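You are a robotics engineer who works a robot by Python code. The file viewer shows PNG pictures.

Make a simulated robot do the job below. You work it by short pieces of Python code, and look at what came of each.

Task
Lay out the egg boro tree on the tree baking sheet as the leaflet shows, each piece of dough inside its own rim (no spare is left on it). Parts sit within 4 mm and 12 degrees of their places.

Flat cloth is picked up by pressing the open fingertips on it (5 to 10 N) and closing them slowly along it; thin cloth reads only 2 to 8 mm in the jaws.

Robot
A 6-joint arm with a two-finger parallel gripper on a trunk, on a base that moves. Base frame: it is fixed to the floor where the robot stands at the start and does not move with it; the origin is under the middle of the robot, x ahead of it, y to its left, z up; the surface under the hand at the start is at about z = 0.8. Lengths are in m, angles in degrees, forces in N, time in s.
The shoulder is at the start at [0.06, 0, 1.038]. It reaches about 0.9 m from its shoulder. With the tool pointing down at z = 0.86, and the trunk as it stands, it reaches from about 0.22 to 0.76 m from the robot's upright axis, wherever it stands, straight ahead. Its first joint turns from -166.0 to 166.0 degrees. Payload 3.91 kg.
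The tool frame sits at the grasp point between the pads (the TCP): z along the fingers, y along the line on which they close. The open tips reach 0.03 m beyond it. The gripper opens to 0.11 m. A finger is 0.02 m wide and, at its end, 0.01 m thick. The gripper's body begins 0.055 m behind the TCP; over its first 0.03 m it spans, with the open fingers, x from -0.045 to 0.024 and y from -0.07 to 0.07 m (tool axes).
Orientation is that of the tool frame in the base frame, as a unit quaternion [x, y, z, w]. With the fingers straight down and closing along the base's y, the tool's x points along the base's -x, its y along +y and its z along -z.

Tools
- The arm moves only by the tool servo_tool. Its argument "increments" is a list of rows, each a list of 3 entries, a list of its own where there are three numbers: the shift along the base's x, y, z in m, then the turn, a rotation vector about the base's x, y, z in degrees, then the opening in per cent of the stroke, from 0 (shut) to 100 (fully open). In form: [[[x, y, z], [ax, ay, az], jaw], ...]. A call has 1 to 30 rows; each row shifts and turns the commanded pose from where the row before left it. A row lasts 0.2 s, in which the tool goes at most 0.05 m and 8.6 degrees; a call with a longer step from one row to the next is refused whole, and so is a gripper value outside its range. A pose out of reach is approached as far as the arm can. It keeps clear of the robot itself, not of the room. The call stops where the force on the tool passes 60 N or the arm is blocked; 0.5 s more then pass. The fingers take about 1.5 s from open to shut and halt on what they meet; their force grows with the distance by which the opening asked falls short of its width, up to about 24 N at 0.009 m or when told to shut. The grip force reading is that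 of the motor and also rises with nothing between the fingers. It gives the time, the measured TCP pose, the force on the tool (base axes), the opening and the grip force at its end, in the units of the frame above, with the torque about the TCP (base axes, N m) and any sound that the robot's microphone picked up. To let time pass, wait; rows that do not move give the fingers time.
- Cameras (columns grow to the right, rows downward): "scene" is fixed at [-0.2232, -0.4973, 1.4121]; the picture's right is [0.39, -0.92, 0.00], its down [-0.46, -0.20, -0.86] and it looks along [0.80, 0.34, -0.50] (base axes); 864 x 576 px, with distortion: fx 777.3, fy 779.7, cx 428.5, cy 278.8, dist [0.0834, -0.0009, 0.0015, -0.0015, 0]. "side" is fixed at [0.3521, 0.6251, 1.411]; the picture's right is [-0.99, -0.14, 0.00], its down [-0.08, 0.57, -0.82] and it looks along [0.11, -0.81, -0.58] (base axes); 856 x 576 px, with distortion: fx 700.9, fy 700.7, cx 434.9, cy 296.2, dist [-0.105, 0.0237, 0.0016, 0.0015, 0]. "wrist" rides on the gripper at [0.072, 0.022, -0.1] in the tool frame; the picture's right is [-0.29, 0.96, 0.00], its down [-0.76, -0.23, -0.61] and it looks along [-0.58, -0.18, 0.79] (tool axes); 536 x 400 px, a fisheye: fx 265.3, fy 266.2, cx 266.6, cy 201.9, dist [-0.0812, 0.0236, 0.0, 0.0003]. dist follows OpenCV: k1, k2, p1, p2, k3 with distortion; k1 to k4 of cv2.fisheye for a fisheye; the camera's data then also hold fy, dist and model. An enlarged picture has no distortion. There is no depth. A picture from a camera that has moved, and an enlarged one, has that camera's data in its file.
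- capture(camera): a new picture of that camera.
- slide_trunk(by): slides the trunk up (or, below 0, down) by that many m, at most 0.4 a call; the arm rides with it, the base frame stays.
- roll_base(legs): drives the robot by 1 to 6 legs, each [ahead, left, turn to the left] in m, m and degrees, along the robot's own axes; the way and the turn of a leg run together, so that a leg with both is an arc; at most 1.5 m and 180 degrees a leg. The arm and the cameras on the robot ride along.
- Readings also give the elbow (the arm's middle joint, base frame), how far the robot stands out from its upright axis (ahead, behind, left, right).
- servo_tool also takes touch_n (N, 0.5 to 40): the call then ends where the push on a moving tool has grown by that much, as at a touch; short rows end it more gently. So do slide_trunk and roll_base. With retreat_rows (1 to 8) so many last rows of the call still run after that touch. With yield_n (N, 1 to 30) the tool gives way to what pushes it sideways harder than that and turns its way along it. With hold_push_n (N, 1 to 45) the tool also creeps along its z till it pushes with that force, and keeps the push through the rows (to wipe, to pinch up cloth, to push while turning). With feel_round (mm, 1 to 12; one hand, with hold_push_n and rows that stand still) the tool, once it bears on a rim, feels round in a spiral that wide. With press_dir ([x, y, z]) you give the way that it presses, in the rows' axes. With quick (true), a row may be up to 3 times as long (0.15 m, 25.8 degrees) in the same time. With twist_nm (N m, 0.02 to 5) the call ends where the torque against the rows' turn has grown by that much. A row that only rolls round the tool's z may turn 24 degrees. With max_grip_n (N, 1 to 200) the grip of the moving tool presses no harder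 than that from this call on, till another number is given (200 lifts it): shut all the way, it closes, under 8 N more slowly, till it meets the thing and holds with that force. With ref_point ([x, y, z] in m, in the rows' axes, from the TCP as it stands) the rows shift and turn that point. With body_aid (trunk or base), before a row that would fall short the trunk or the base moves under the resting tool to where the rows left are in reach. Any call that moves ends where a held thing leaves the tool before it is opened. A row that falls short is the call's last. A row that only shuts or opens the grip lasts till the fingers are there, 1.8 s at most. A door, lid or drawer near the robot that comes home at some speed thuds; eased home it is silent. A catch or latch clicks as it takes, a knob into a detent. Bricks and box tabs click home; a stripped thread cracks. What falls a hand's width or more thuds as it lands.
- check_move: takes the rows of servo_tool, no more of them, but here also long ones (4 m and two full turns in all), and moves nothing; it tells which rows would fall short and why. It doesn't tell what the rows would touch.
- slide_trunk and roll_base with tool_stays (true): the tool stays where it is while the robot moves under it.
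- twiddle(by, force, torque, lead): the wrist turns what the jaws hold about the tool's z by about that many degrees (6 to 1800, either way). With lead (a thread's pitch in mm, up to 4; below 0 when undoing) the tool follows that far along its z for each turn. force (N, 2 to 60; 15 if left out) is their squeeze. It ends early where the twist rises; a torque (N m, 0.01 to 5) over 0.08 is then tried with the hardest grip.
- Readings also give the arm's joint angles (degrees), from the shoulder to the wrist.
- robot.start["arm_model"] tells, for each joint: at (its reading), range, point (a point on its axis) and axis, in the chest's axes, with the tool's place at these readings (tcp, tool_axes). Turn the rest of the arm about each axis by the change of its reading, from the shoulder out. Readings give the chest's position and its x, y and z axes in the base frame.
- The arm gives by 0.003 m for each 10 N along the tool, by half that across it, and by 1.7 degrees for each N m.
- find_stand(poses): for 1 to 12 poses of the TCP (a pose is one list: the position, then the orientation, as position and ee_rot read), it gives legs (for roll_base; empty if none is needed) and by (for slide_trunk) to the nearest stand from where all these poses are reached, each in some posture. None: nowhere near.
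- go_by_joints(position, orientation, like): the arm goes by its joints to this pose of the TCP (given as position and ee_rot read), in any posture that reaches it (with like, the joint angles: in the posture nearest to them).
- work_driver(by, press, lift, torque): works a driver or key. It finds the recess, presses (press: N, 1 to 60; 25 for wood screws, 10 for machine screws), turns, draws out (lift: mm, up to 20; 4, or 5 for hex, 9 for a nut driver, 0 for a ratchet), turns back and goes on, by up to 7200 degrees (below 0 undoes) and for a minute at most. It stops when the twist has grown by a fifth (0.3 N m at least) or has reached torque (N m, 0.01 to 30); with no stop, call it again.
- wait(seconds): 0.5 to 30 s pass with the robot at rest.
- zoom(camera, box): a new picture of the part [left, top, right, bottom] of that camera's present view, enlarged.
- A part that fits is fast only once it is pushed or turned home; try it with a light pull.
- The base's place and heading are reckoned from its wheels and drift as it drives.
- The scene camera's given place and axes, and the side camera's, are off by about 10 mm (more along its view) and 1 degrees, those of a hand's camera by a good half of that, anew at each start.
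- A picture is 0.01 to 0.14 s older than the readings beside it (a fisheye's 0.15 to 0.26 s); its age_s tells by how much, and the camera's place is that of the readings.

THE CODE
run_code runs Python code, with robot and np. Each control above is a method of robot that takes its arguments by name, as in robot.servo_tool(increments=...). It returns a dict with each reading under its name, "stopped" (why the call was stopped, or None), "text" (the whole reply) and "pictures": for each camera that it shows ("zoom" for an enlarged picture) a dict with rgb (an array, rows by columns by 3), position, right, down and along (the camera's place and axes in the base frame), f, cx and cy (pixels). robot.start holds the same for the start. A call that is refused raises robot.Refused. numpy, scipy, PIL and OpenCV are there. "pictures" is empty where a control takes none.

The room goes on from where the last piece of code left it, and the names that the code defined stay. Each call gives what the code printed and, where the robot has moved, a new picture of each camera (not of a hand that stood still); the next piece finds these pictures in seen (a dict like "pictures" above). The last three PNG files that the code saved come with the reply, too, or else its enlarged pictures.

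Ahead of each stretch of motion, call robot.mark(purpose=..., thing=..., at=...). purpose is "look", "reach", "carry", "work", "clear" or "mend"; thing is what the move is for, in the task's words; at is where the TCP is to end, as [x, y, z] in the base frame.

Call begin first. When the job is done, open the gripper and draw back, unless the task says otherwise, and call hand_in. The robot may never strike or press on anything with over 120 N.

Request:
begin()

```text
The code runs in /workdir/runs/start0.
clock: 0.0
position: [0.2847, -0.3384, 1.0677]
ee_rot: [-0.001, 1.0, 0.0, 0.001]
ft_force: [0.1, -0.5, 0.8]
torque: [0.0, 0.0, 0.01]
gripper_width: 0.1098
gripper_force: 0.0
joint angles: [56.5, 19.1, 0.0, 86.5, 0.0, 74.4, -56.5]
elbow: [0.1111, -0.0741, 1.3921]
trunk travel left (down, up): [-0.478, 0.112]
robot x, y, heading: [-0.0002, 0.0007, -0.1]
stands out: [0.338, 0.296, 0.296, 0.409]
chest position: [0.0005, -0.0002, 1.0374]
chest axes: [[1.0, 0.0, -0.0002], [0.0, 1.0, 0.0002], [0.0002, -0.0002, 1.0]]
at 0 s; pictures: scene, wrist, side
```

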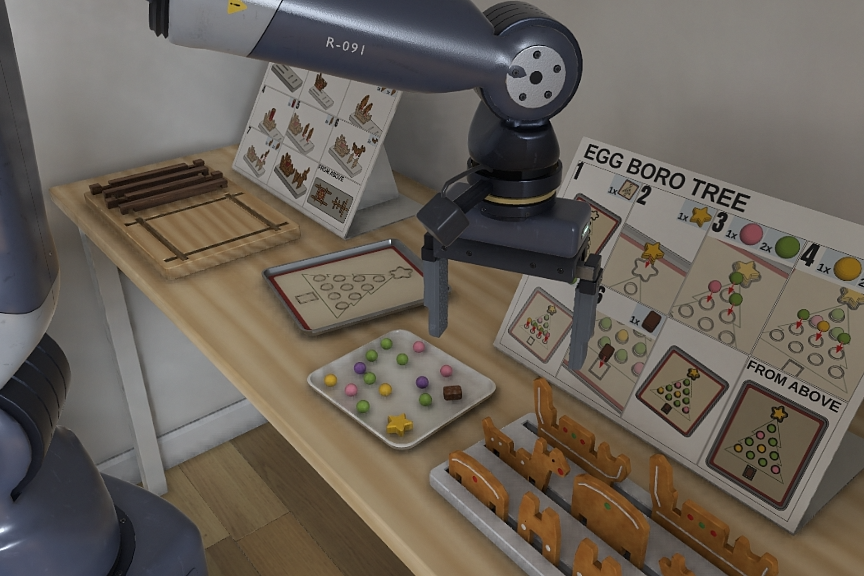

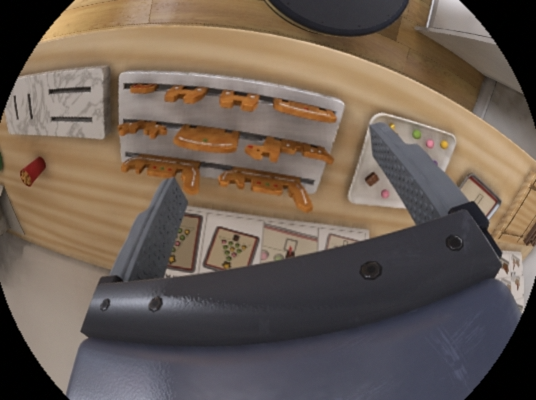

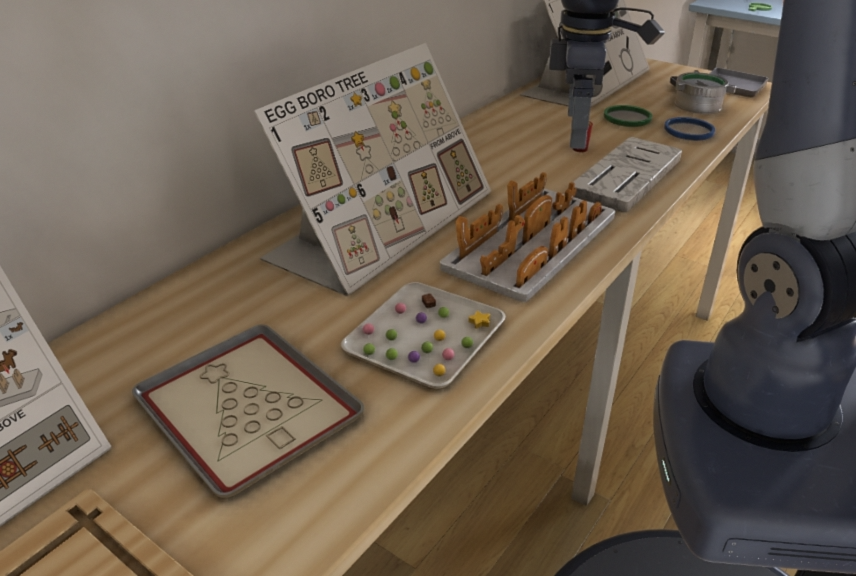

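```python
from PIL import Image
def z(cam, box, name):
    r = robot.zoom(camera=cam, box=box)
    p = r['pictures']['zoom']
    Image.fromarray(p['rgb']).save(name)
    return p
p1=z('scene',[560,130,864,340],'a.png')
p2=z('scene',[680,330,864,530],'b.png')
p3=z('side',[250,40,500,300],'c.png')
print({k:v for k,v in p1.items() if k!='rgb'}, p1['rgb'].shape)
print(robot.start.keys())
print(robot.start['arm_model'])
```

```text
{'position': array([-0.2232, -0.4973,  1.4121]), 'right': array([ 0.3902, -0.9207,  0.    ]), 'down': array([-0.4631, -0.1962, -0.8643]), 'along': array([ 0.7958,  0.3373, -0.5029]), 'f': 2146.6, 'cx': -337.1, 'cy': 408.0, 'age_s': 0.049} (576, 864, 3)
dict_keys(['stopped', 'text', 'clock', 'position', 'ee_rot', 'ft_force', 'torque', 'gripper_width', 'gripper_force', 'joint angles', 'elbow', 'trunk travel left (down, up)', 'robot x, y, heading', 'stands out', 'chest position', 'chest axes', 'pictures', 'arm_model'])
{'at': [56.47, 19.14, 0.0, 86.47, 0.0, 74.39, -56.47], 'range': [[-164.0, 164.0], [-84.0, 118.0], [0.0, 0.0], [2.0, 152.0], [-164.0, 164.0], [-115.0, 115.0], [-172.0, 172.0]], 'point': [[0.0599, 0.0002, -0.1655], [0.0598, 0.0002, 0.0002], [0.0796, -0.0296, 0.1033], [0.11, -0.0755, 0.3539], [0.1628, -0.1551, 0.2961], [0.2843, -0.3386, 0.2347], [0.2844, -0.3386, 0.1647]], 'axis': [[0.0002, -0.0002, -1.0], [0.8336, 0.5524, 0.0], [0.0, 0.0, 0.0], [0.8336, 0.5524, 0.0], [0.5321, -0.8029, -0.2688], [0.8336, 0.5524, -0.0001], [0.0001, -0.0003, -1.0]], 'slides': [False, False, False, False, False, False, False], 'tcp': [0.2844, -0.3386, 0.0297], 'tool_axes': [[-1.0, -0.0001, -0.0001], [-0.0001, 1.0, -0.0003], [0.0001, -0.0003, -1.0]]}
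at 0 s; pictures: a.png, b.png, c.png
```

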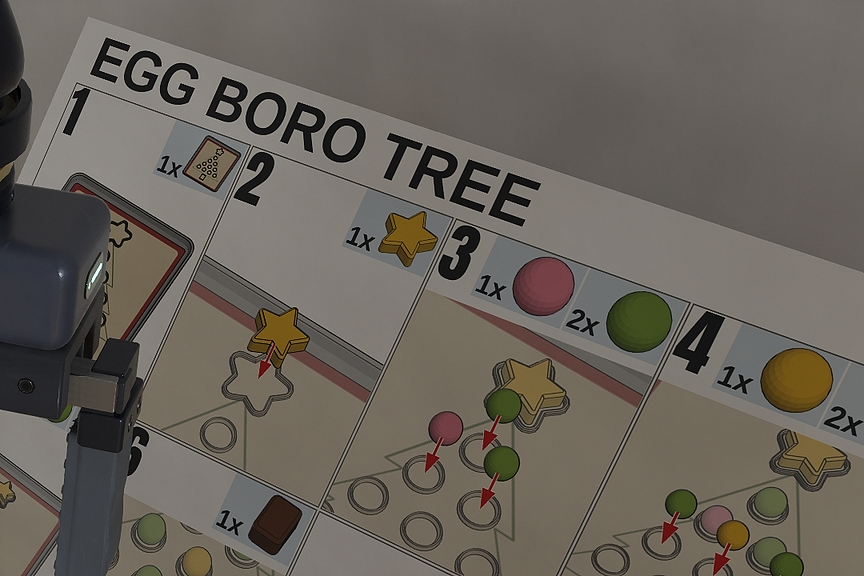

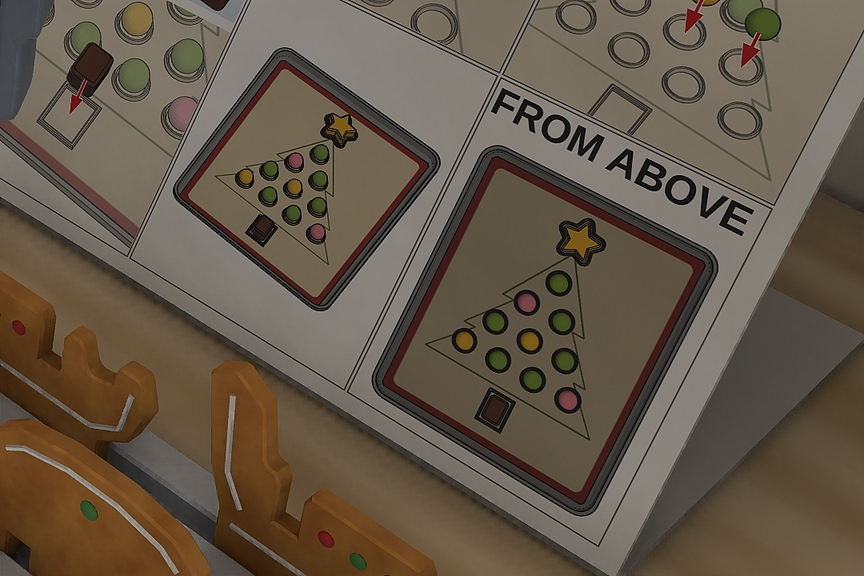

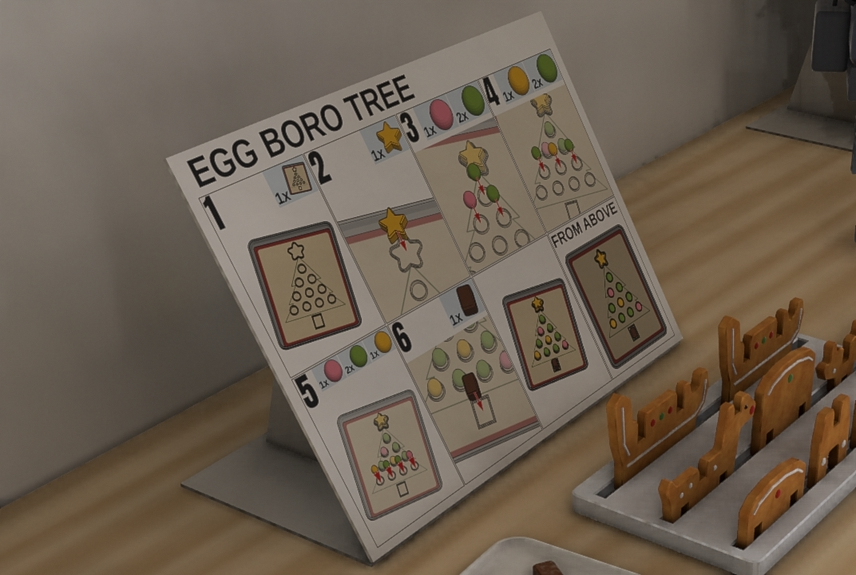

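```python
Z={}
Z['sc_lf']=z('scene',[705,385,835,505],'a.png')
Z['sc_sheet']=z('scene',[270,230,440,343],'b.png')
Z['sc_tray']=z('scene',[305,322,500,452],'c.png')
```

```text
at 0 s; pictures: a.png, b.png, c.png
```

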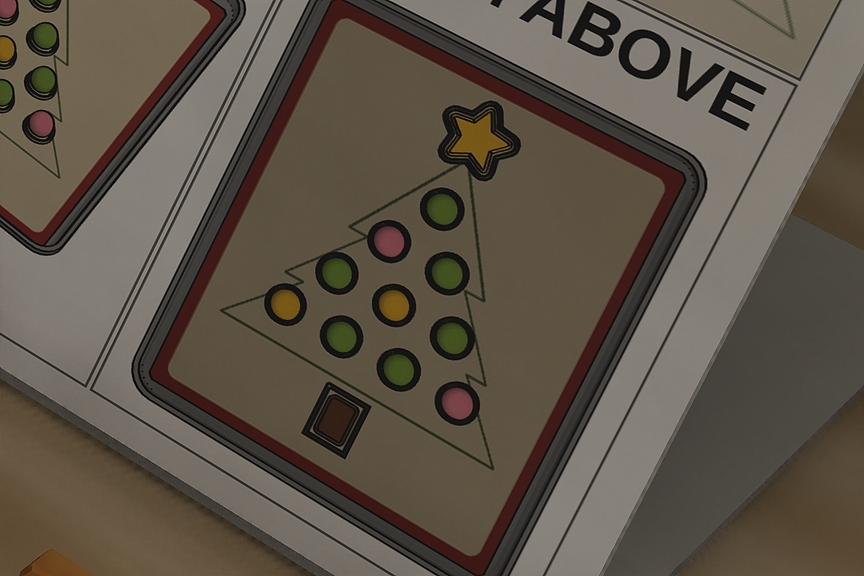

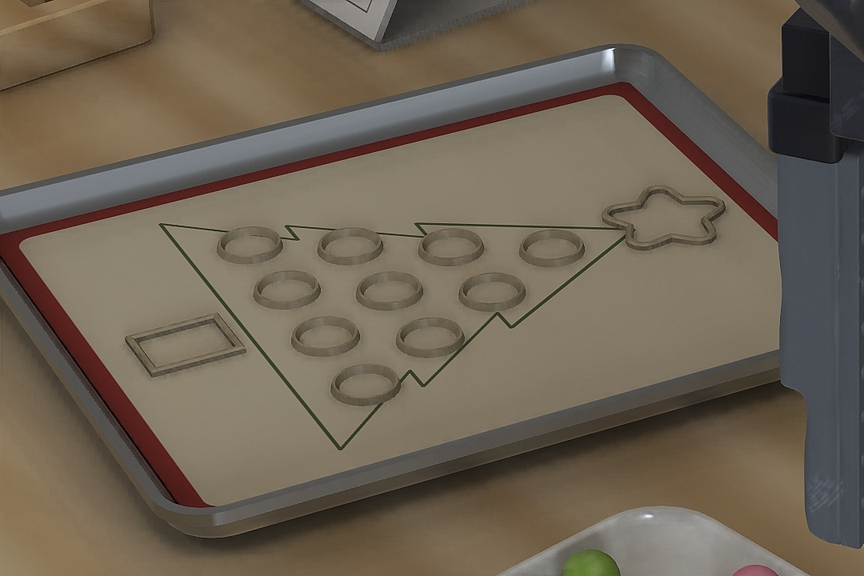

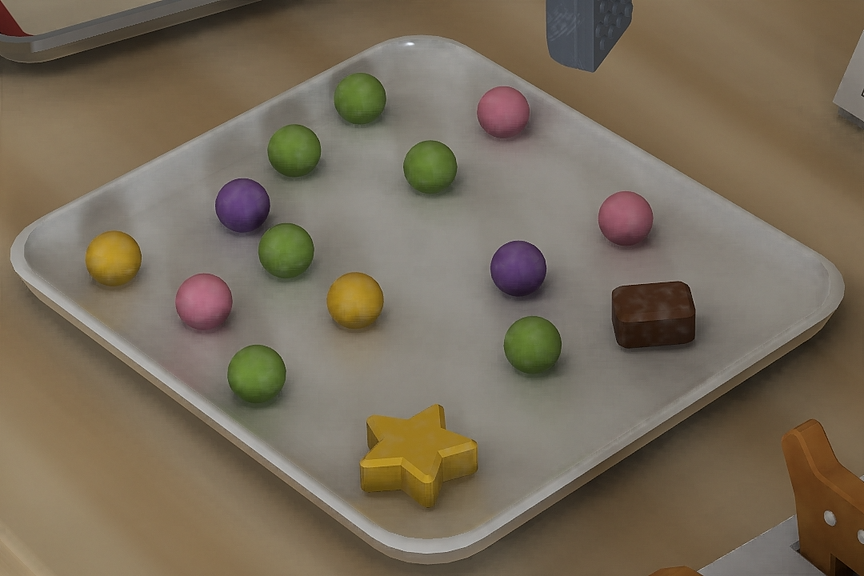

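```python
Z['si_sheet']=z('side',[170,345,335,460],'a.png')
Z['si_tray']=z('side',[338,275,512,392],'b.png')
Z['si_sheet_all']=z('side',[110,315,390,505],'c.png')
```

```text
at 0 s; pictures: a.png, b.png, c.png
```

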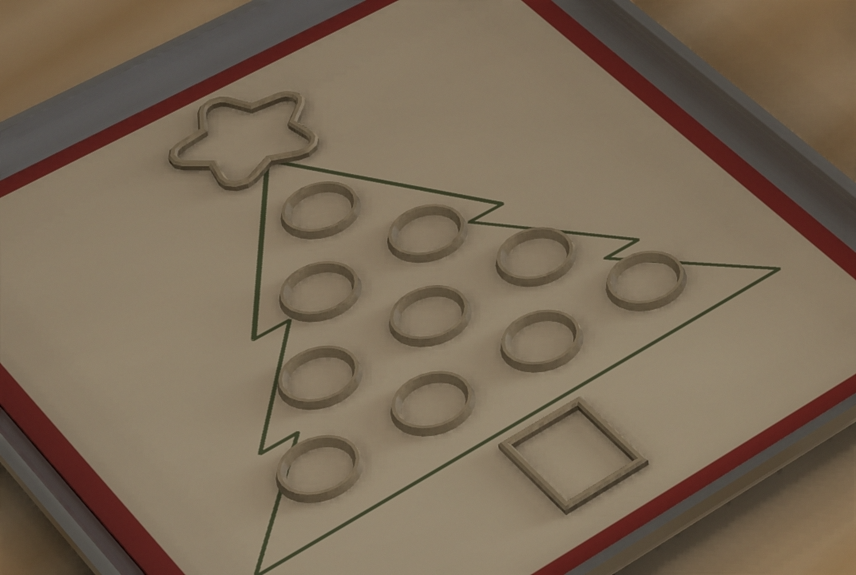

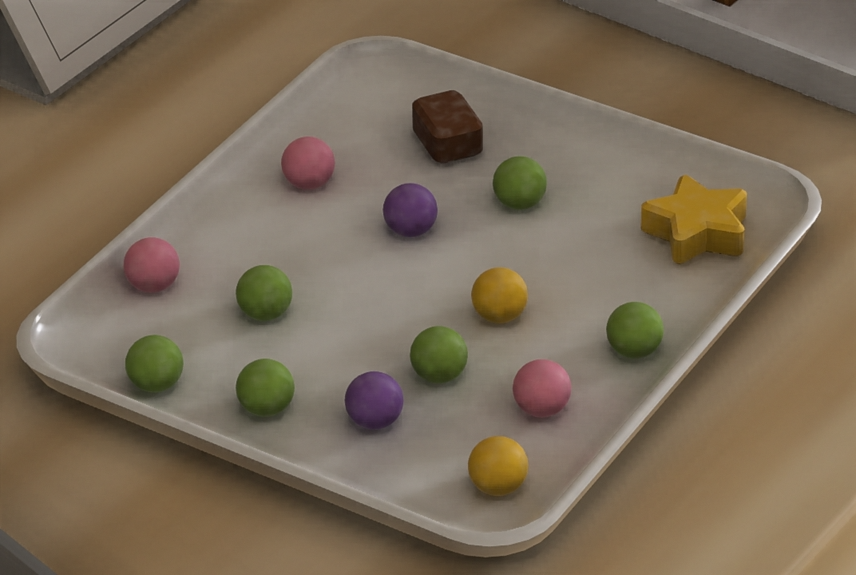

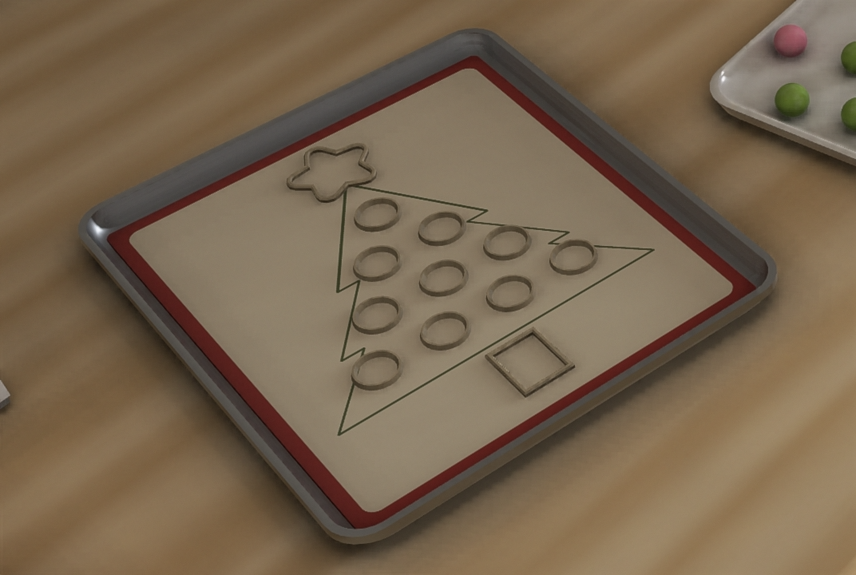

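```python
import cv2
from scipy.optimize import least_squares
from scipy.spatial.transform import Rotation as Rot
np.set_printoptions(precision=4, suppress=True, linewidth=150)
def ray(p,uv):
    d = p['along'] + p['right']*(uv[0]-p['cx'])/p['f'] + p['down']*(uv[1]-p['cy'])/p.get('fy',p['f'])
    return np.array(p['position']), d/np.linalg.norm(d)
def tri(rays):
    A=np.zeros((3,3));b=np.zeros(3)
    for o,d in rays:
        M=np.eye(3)-np.outer(d,d);A+=M;b+=M@o
    X=np.linalg.solve(A,b)
    return X,[np.linalg.norm(np.cross(X-o,d)) for o,d in rays]
balls={'g1':((360,98),(154,363)),'g2':((294,150),(265,387)),'g3':((430,166),(264,292)),'g4':((286,250),(439,354)),'g5':((257,374),(635,329)),'g6':((533,345),(520,182)),
'p1':((503,111),(151,265)),'p2':((626,218),(308,163)),'p3':((204,301),(542,388)),'y1':((113,258),(498,465)),'y2':((355,300),(499,295)),'v1':((243,205),(374,400)),'v2':((518,268),(410,209))}
def fit_ball(img,c,r0=28):
    im=cv2.GaussianBlur(img.astype(np.float32),(0,0),0.8)
    s=im.sum(2,keepdims=True)+1
    ch=im/s
    from scipy.ndimage import map_coordinates
    c=np.array(c,float)
    for it in range(2):
        pts=[]
        for a in np.linspace(0,2*np.pi,72,endpoint=False):
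            rs=np.arange(r0*0.7,r0*1.3,0.25)
            xs=c[0]+rs*np.cos(a);ys=c[1]+rs*np.sin(a)
            v=np.stack([map_coordinates(ch[...,k],[ys,xs],order=1) for k in range(3)],1)
            g=np.linalg.norm(v[4:]-v[:-4],axis=1)
            i=g.argmax()+2
            pts.append([xs[i],ys[i]])
        pts=np.array(pts)
        res=least_squares(lambda q:np.linalg.norm(pts-q[:2],axis=1)-q[2],[*c,r0],loss='soft_l1',f_scale=0.4)
        c=res.x[:2];r0=res.x[2]
    return c,r0
BO={}
for k,(a,b) in balls.items():
    ca,ra=fit_ball(Z['sc_tray']['rgb'],a);cb,rb=fit_ball(Z['si_tray']['rgb'],b)
    BO[k]=(ca,ra,cb,rb)
    X,e=tri([ray(Z['sc_tray'],ca),ray(Z['si_tray'],cb)])
    da=(X-Z['sc_tray']['position'])@Z['sc_tray']['along'];db=(X-Z['si_tray']['position'])@Z['si_tray']['along']
    print(k,X,np.array(e),ca,cb,round(2000*ra*da/Z['sc_tray']['f'],2),round(2000*rb*db/Z['si_tray']['f'],2))
rims={'r11':((552,246),(320,207)),'r21':((451,245),(320,288)),'r22':((492,290),(427,231)),'r31':((350,243),(319,374)),'r32':((390,288),(430,313)),'r33':((430,335),(535,254)),
'r41':((250,242),(318,466)),'r42':((287,287),(432,400)),'r43':((325,334),(541,337)),'r44':((365,382),(646,277))}
for k,(a,b) in rims.items():
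    X,e=tri([ray(Z['sc_sheet'],a),ray(Z['si_sheet'],b)]);print(k,X,np.array(e))
for k,(a,b) in {'tl':((161,224),(257,574)),'tr':((340,449),(779,268))}.items():
    X,e=tri([ray(Z['sc_sheet'],a),ray(Z['si_sheet'],b)]);print(k,X,np.array(e))
for k,p in Z.items(): print(k,{a:v for a,v in p.items() if a!='rgb'})
print({a:v for a,v in robot.start['pictures']['wrist'].items() if a!='rgb'})
Z['sc_g0']=z('scene',[400,230,625,380],'a.png')
Z['si_g0']=z('side',[510,60,660,160],'b.png')
Z['wr_0']=z('wrist',[70,50,520,350],'c.png')
```

```text
g1 [ 0.5486 -0.1035  0.8014] [0.007 0.007] [359.4479  98.1059] [153.9339 362.995 ] 15.61 15.86
g2 [ 0.5159 -0.0972  0.8017] [0.0072 0.0072] [293.8032 150.1711] [264.8189 386.926 ] 15.57 15.76
g3 [ 0.5239 -0.1384  0.8021] [0.0071 0.0071] [429.7197 166.5797] [263.8332 292.248 ] 15.6 15.78
g4 [ 0.4703 -0.1172  0.8025] [0.0074 0.0074] [285.5899 250.1513] [438.5669 354.1412] 15.67 15.81
g5 [ 0.417  -0.1348  0.8033] [0.0077 0.0077] [256.2662 373.5247] [634.704  329.4033] 15.66 15.79
g6 [ 0.4577 -0.1995  0.8036] [0.0073 0.0073] [532.1304 344.3951] [519.4265 182.2784] 15.65 15.76
p1 [ 0.5587 -0.1471  0.8018] [0.0069 0.0069] [502.9176 111.7806] [151.1347 264.4231] 15.7 15.99
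p2 [ 0.5222 -0.2016  0.8029] [0.007 0.007] [625.1916 218.0623] [307.7197 162.5215] 15.73 15.91
p3 [ 0.44   -0.1064  0.8027] [0.0076 0.0076] [203.4221 301.2346] [541.676  387.5878] 15.78 16.03
y1 [ 0.4479 -0.0731  0.8022] [0.0076 0.0076] [112.9073 258.0306] [497.8721 465.1123] 15.73 15.95
y2 [ 0.4568 -0.1456  0.803 ] [0.0074 0.0074] [354.7326 300.1452] [499.3542 294.7134] 15.71 15.84
v1 [ 0.4851 -0.0956  0.802 ] [0.0074 0.0074] [242.1006 204.9809] [373.9155 399.8597] 15.59 15.83
v2 [ 0.4881 -0.1822  0.803 ] [0.0072 0.0072] [517.8828 268.0654] [409.9164 209.5564] 15.5 15.72
r11 [ 0.7162 -0.0105  0.7932] [0.0064 0.0064]
r21 [0.7048 0.0187 0.793 ] [0.0065 0.0065]
r22 [ 0.6847 -0.0055  0.7933] [0.0066 0.0066]
r31 [0.6937 0.0482 0.7929] [0.0067 0.0067]
r32 [0.6735 0.0236 0.7933] [0.0069 0.0069]
r33 [ 0.6535 -0.0006  0.7938] [0.0068 0.0068]
r41 [0.6826 0.0775 0.7924] [0.0069 0.0069]
r42 [0.6624 0.053  0.793 ] [0.0068 0.0068]
r43 [0.6421 0.0286 0.7936] [0.0067 0.0067]
r44 [0.6219 0.0043 0.7943] [0.0069 0.0069]
tl [0.685  0.1109 0.7903] [0.0067 0.0067]
tr [ 0.5892 -0.0051  0.793 ] [0.0071 0.0071]
sc_lf {'position': array([-0.2232, -0.4973,  1.4121]), 'right': array([ 0.3902, -0.9207,  0.    ]), 'down': array([-0.4631, -0.1962, -0.8643]), 'along': array([ 0.7958,  0.3373, -0.5029]), 'f': 3783.2, 'cx': -1199.1, 'cy': -502.5, 'age_s': 0.049}
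sc_sheet {'position': array([-0.2232, -0.4973,  1.4121]), 'right': array([ 0.3902, -0.9207,  0.    ]), 'down': array([-0.4631, -0.1962, -0.8643]), 'along': array([ 0.7958,  0.3373, -0.5029]), 'f': 3965.8, 'cx': 805.1, 'cy': 248.9, 'age_s': 0.049}
sc_tray {'position': array([-0.2232, -0.4973,  1.4121]), 'right': array([ 0.3902, -0.9207,  0.    ]), 'down': array([-0.4631, -0.1962, -0.8643]), 'along': array([ 0.7958,  0.3373, -0.5029]), 'f': 3452.6, 'cx': 546.6, 'cy': -188.7, 'age_s': 0.049}
si_sheet {'position': array([0.3521, 0.6251, 1.411 ]), 'right': array([-0.9906, -0.1366,  0.    ]), 'down': array([-0.0787,  0.5705, -0.8175]), 'along': array([ 0.1117, -0.8099, -0.5759]), 'f': 3409.0, 'cx': 1330.2, 'cy': -238.1, 'age_s': 0.032}
si_tray {'position': array([0.3521, 0.6251, 1.411 ]), 'right': array([-0.9906, -0.1366,  0.    ]), 'down': array([-0.0787,  0.5705, -0.8175]), 'along': array([ 0.1117, -0.8099, -0.5759]), 'f': 3429.5, 'cx': 476.9, 'cy': 104.1, 'age_s': 0.032}
si_sheet_all {'position': array([0.3521, 0.6251, 1.411 ]), 'right': array([-0.9906, -0.1366,  0.    ]), 'down': array([-0.0787,  0.5705, -0.8175]), 'along': array([ 0.1117, -0.8099, -0.5759]), 'f': 2050.0, 'cx': 985.0, 'cy': -55.1, 'age_s': 0.032}
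{'position': array([ 0.2131, -0.318 ,  1.1662]), 'right': array([ 0.2901,  0.957 , -0.0006]), 'down': array([ 0.7592, -0.2298,  0.6088]), 'along': array([ 0.5825, -0.1771, -0.7933]), 'f': 265.3, 'cx': 266.6, 'cy': 201.9, 'fy': 266.2, 'dist': array([-0.0812,  0.0236,  0.    ,  0.0003]), 'model': 'fisheye', 'age_s': 0.228}
at 0 s; pictures: a.png, b.png, c.png
```

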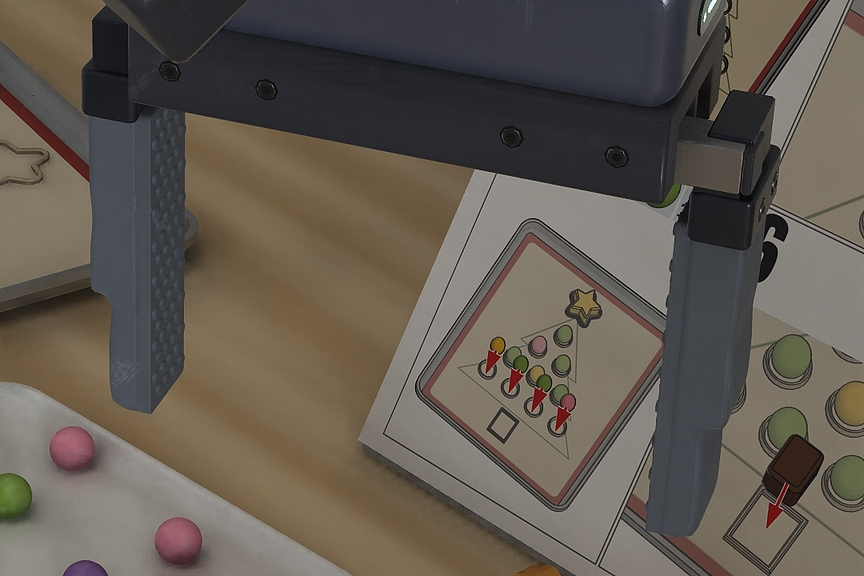

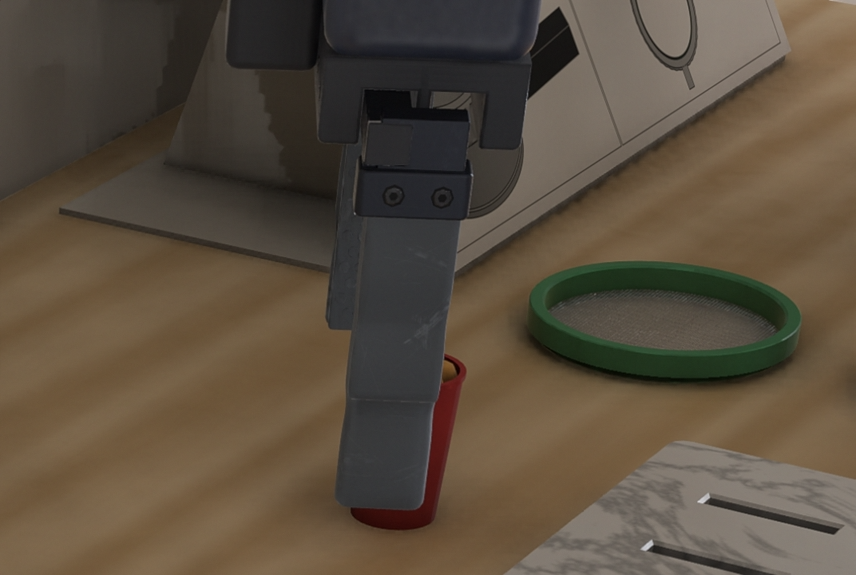

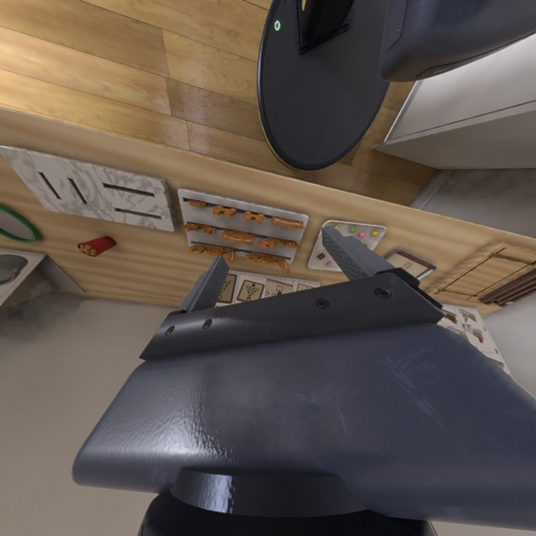

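```python
def proj(p,X):
    X=np.atleast_2d(X)-np.array(p['position'])
    d=X@p['along']
    return np.stack([p['cx']+p['f']*(X@p['right'])/d, p['cy']+p.get('fy',p['f'])*(X@p['down'])/d],1)
def crop(p,box,s=4,gain=1.6,pts=None,grid=True):
    im=np.clip(p['rgb'].astype(np.float32)*gain,0,255).astype(np.uint8)
    l,t,r,b=box
    c=cv2.resize(im[t:b,l:r],None,fx=s,fy=s,interpolation=cv2.INTER_CUBIC)
    if grid:
        for x in range((l//20+1)*20,r,20):
            X=int((x-l+0.5)*s);cv2.line(c,(X,0),(X,8),(255,255,0),1);cv2.putText(c,str(x),(X-12,20),0,0.35,(255,255,0),1)
        for y in range((t//20+1)*20,b,20):
            Y=int((y-t+0.5)*s);cv2.line(c,(0,Y),(8,Y),(255,255,0),1);cv2.putText(c,str(y),(10,Y+4),0,0.35,(255,255,0),1)
    if pts is not None:
        for u,v in pts:
            cv2.circle(c,(int((u-l+0.5)*s),int((v-t+0.5)*s)),2,(255,0,0),-1)
    return c
a=crop(Z['sc_g0'],[70,280,210,430]);b=crop(Z['sc_g0'],[620,400,760,550])
Image.fromarray(np.hstack([a,b])).save('a.png')
Image.fromarray(crop(Z['si_g0'],[300,290,480,530],s=3)).save('b.png')
Z['sc_star']=z('scene',[370,375,478,447],'c.png')
print(Z['sc_star']['f'])
q=[0,1,0,0]
for x in (0.73,0.745,0.755,0.765):
    print(x, robot.check_move(increments=[[[0.2,0.2,-0.1],[0,0,0],50],[[x-0.4847,-0.025+0.1384,0.835-0.9677],[0,0,-20],50]])['text'])
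```

```text
6229.8
0.73 every row is in reach
0.745 every row is in reach
0.755 every row is in reach
0.765 would fall short: row 2 (row 2: joint 3 at its end (1 is at the shoulder); short by 0.007 m and 0.0 degrees; no clear posture reaches the last pose from here; it does with the base 0.1 m ahead and 0.0 to the left; it does with the tool turned by [13.0, -27.0, 0.0] degrees about the base axes; with body_aid the robot looks for a place from which the rows are in reach)
at 0 s; pictures: scene, wrist, side, a.png, b.png, c.png
```

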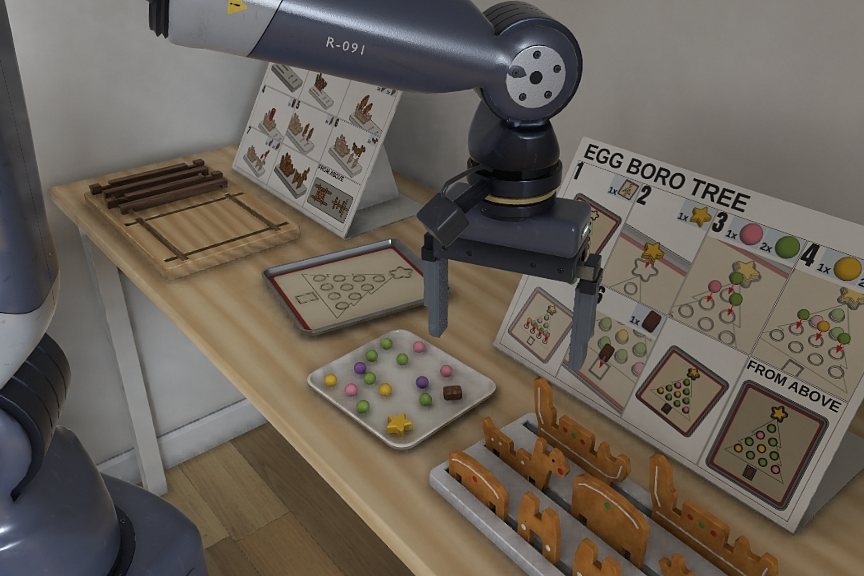

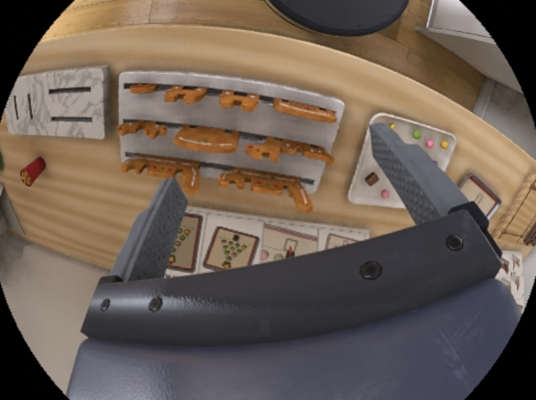

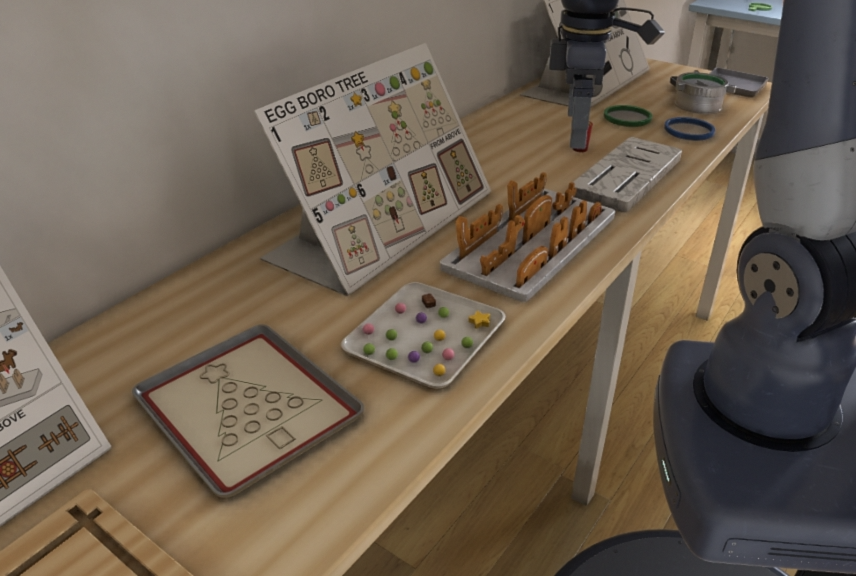

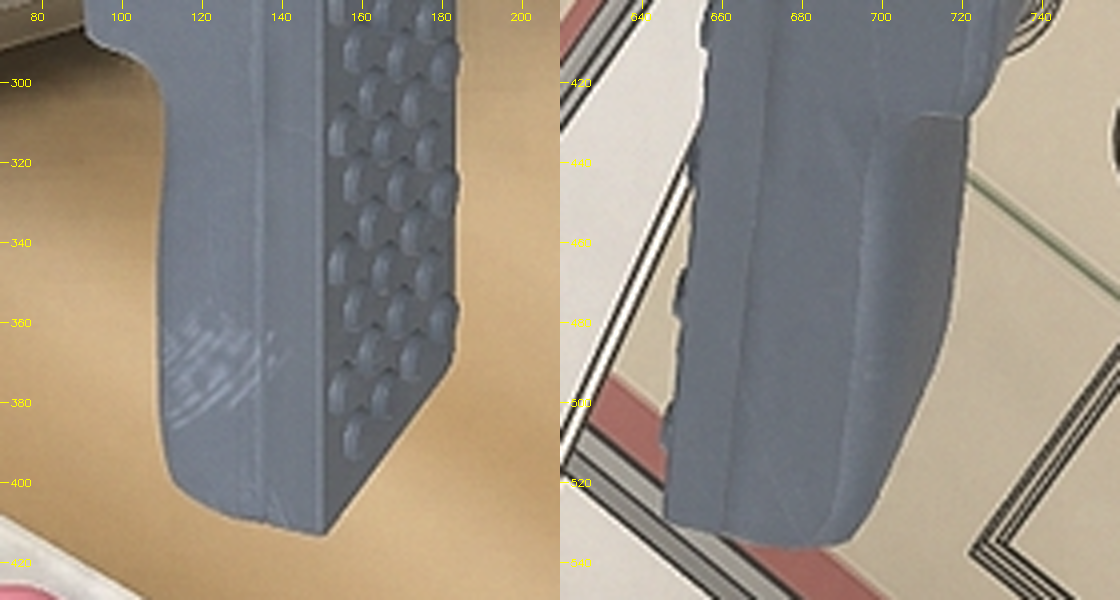

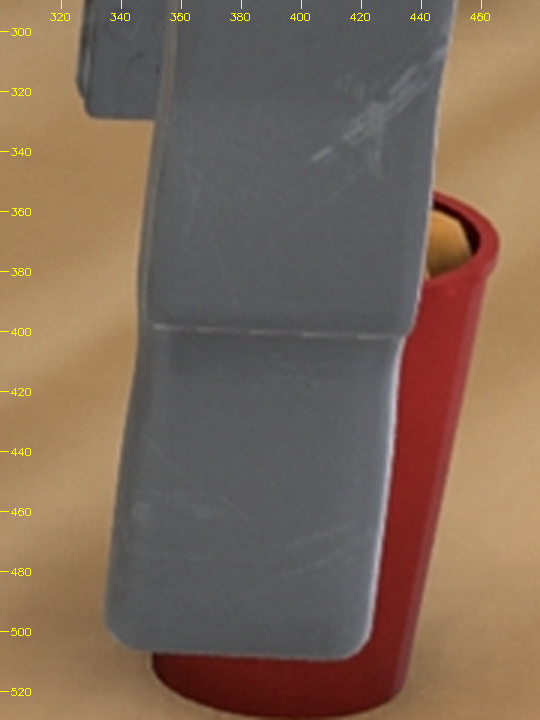

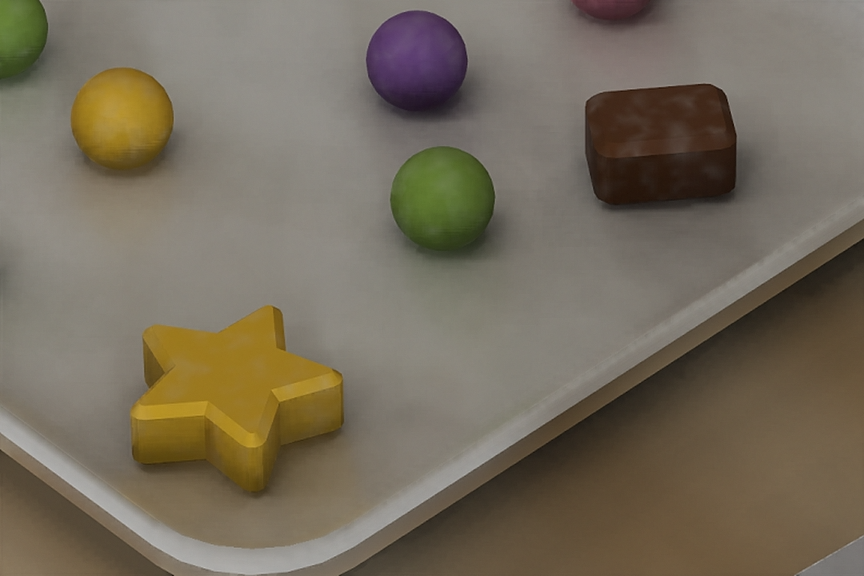

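```python
from scipy.ndimage import map_coordinates
def fit_dark_line(img,a,b,hw=5):
    g=cv2.GaussianBlur(img.astype(np.float32)[...,0],(0,0),0.8)
    a=np.array(a,float);b=np.array(b,float);t=(b-a)/np.linalg.norm(b-a);n=np.array([-t[1],t[0]])
    im=img.astype(np.float32);gr=cv2.GaussianBlur((im[...,1]-im[...,0])/(im.sum(2)+1),(0,0),1.0)
    pts=[];ss=np.arange(-hw,hw+.01,.2)
    for s in np.linspace(0.12,0.88,40):
        c=a+(b-a)*s;P=c+ss[:,None]*n
        v=map_coordinates(g,[P[:,1],P[:,0]],order=1);w=map_coordinates(gr,[P[:,1],P[:,0]],order=1)
        i=v.argmin()
        if w[i]>-0.02 and 3<i<len(ss)-4:
            ww=np.clip((np.median(np.r_[v[:5],v[-5:]])-v)-0.5*(np.median(np.r_[v[:5],v[-5:]])-v.min()),0,None)
            if ww.sum()>0: pts.append(c+n*(ww@ss)/ww.sum())
    if len(pts)<5: return a,t
    pts=np.array(pts,np.float32)
    l=cv2.fitLine(pts,cv2.DIST_HUBER,0.3,0.01,0.01).ravel()
    return l[2:].astype(float),l[:2].astype(float)
def poly_refine(img,P):
    L=[fit_dark_line(img,P[i],P[i+1]) for i in range(len(P)-1)]
    out=[]
    for i in range(len(L)-1):
        (a,t),(b,u)=L[i],L[i+1]
        s=np.linalg.solve(np.c_[t,-u],b-a);out.append(a+s[0]*t)
    return np.array(out)
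Psc=[(630,230),(416,223),(421,236),(286,226),(298,239),(161,224),(340,449),(410,371),(424,386),(498,313),(512,327),(630,233)]
Psi=[(268,163),(253,339),(290,320),(261,453),(298,433),(257,574),(779,268),(605,258),(638,239),(469,221),(503,203),(268,161)]
Tsc=poly_refine(Z['sc_sheet']['rgb'],Psc);Tsi=poly_refine(Z['si_sheet']['rgb'],Psi)
print(np.c_[Tsc,Tsc-np.array(Psc[1:-1]),Tsi,Tsi-np.array(Psi[1:-1])])
Z['sc_l']=z('scene',[200,170,400,300],'a.png')
Z['si_l']=z('side',[0,420,220,570],'b.png')
Z['sc_r']=z('scene',[420,330,660,500],'c.png')
```

```text
[[415.5009 223.083   -0.4991   0.083  253.2758 338.985    0.2758  -0.015 ]
 [428.0062 236.9782   7.0062   0.9782 289.2522 319.3763  -0.7478  -0.6237]
 [286.9043 225.4329   0.9043  -0.5671 259.5753 453.4448  -1.4247   0.4448]
 [296.3156 239.3299  -1.6844   0.3299 297.5772 431.9165  -0.4228  -1.0835]
 [159.6643 223.4418  -1.3357  -0.5582 254.8757 576.5032  -2.1243   2.5032]
 [340.0174 449.2282   0.0174   0.2282 779.0289 268.196    0.0289   0.196 ]
 [409.4037 370.2404  -0.5963  -0.7596 607.6662 257.9523   2.6662  -0.0477]
 [422.9595 386.0616  -1.0405   0.0616 635.5296 238.98    -2.4704  -0.02  ]
 [496.9742 312.3029  -1.0258  -0.6971 469.0903 221.539    0.0903   0.539 ]
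 [510.7134 327.4206  -1.2866   0.4206 501.9551 203.4002  -1.0449   0.4002]]
at 0 s; pictures: a.png, b.png, c.png
```

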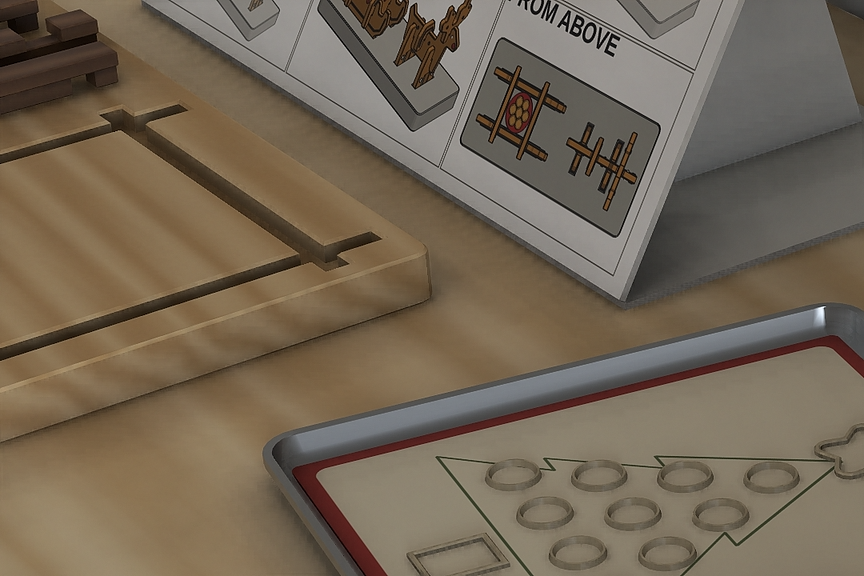

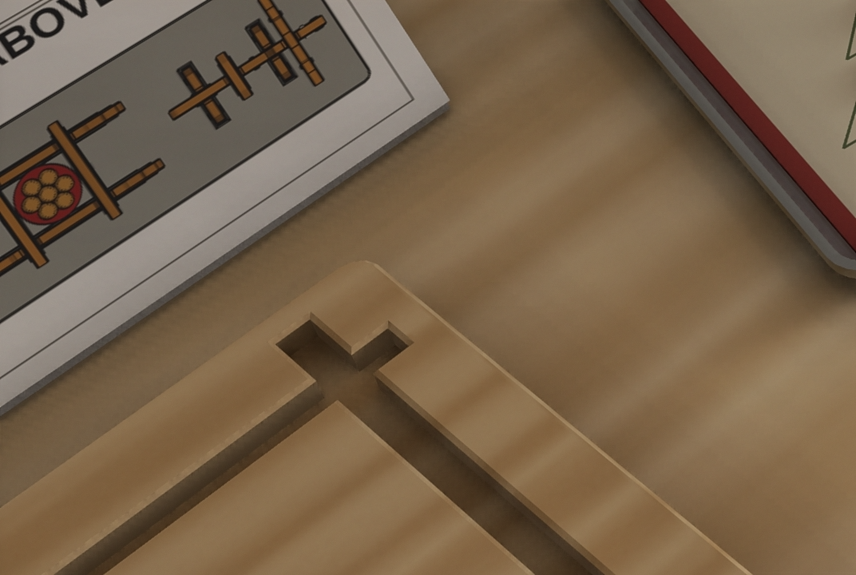

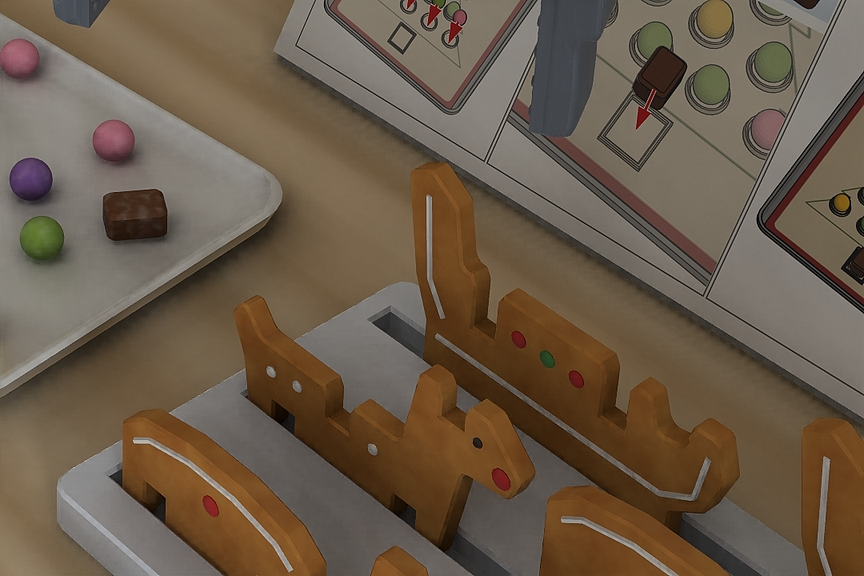

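```python
Z['si_r']=z('side',[325,170,545,315],'a.png')
Z['si_star']=z('side',[400,280,510,352],'b.png')
Z['si_srim']=z('side',[180,345,290,418],'c.png')
```

```text
at 0 s; pictures: a.png, b.png, c.png
```

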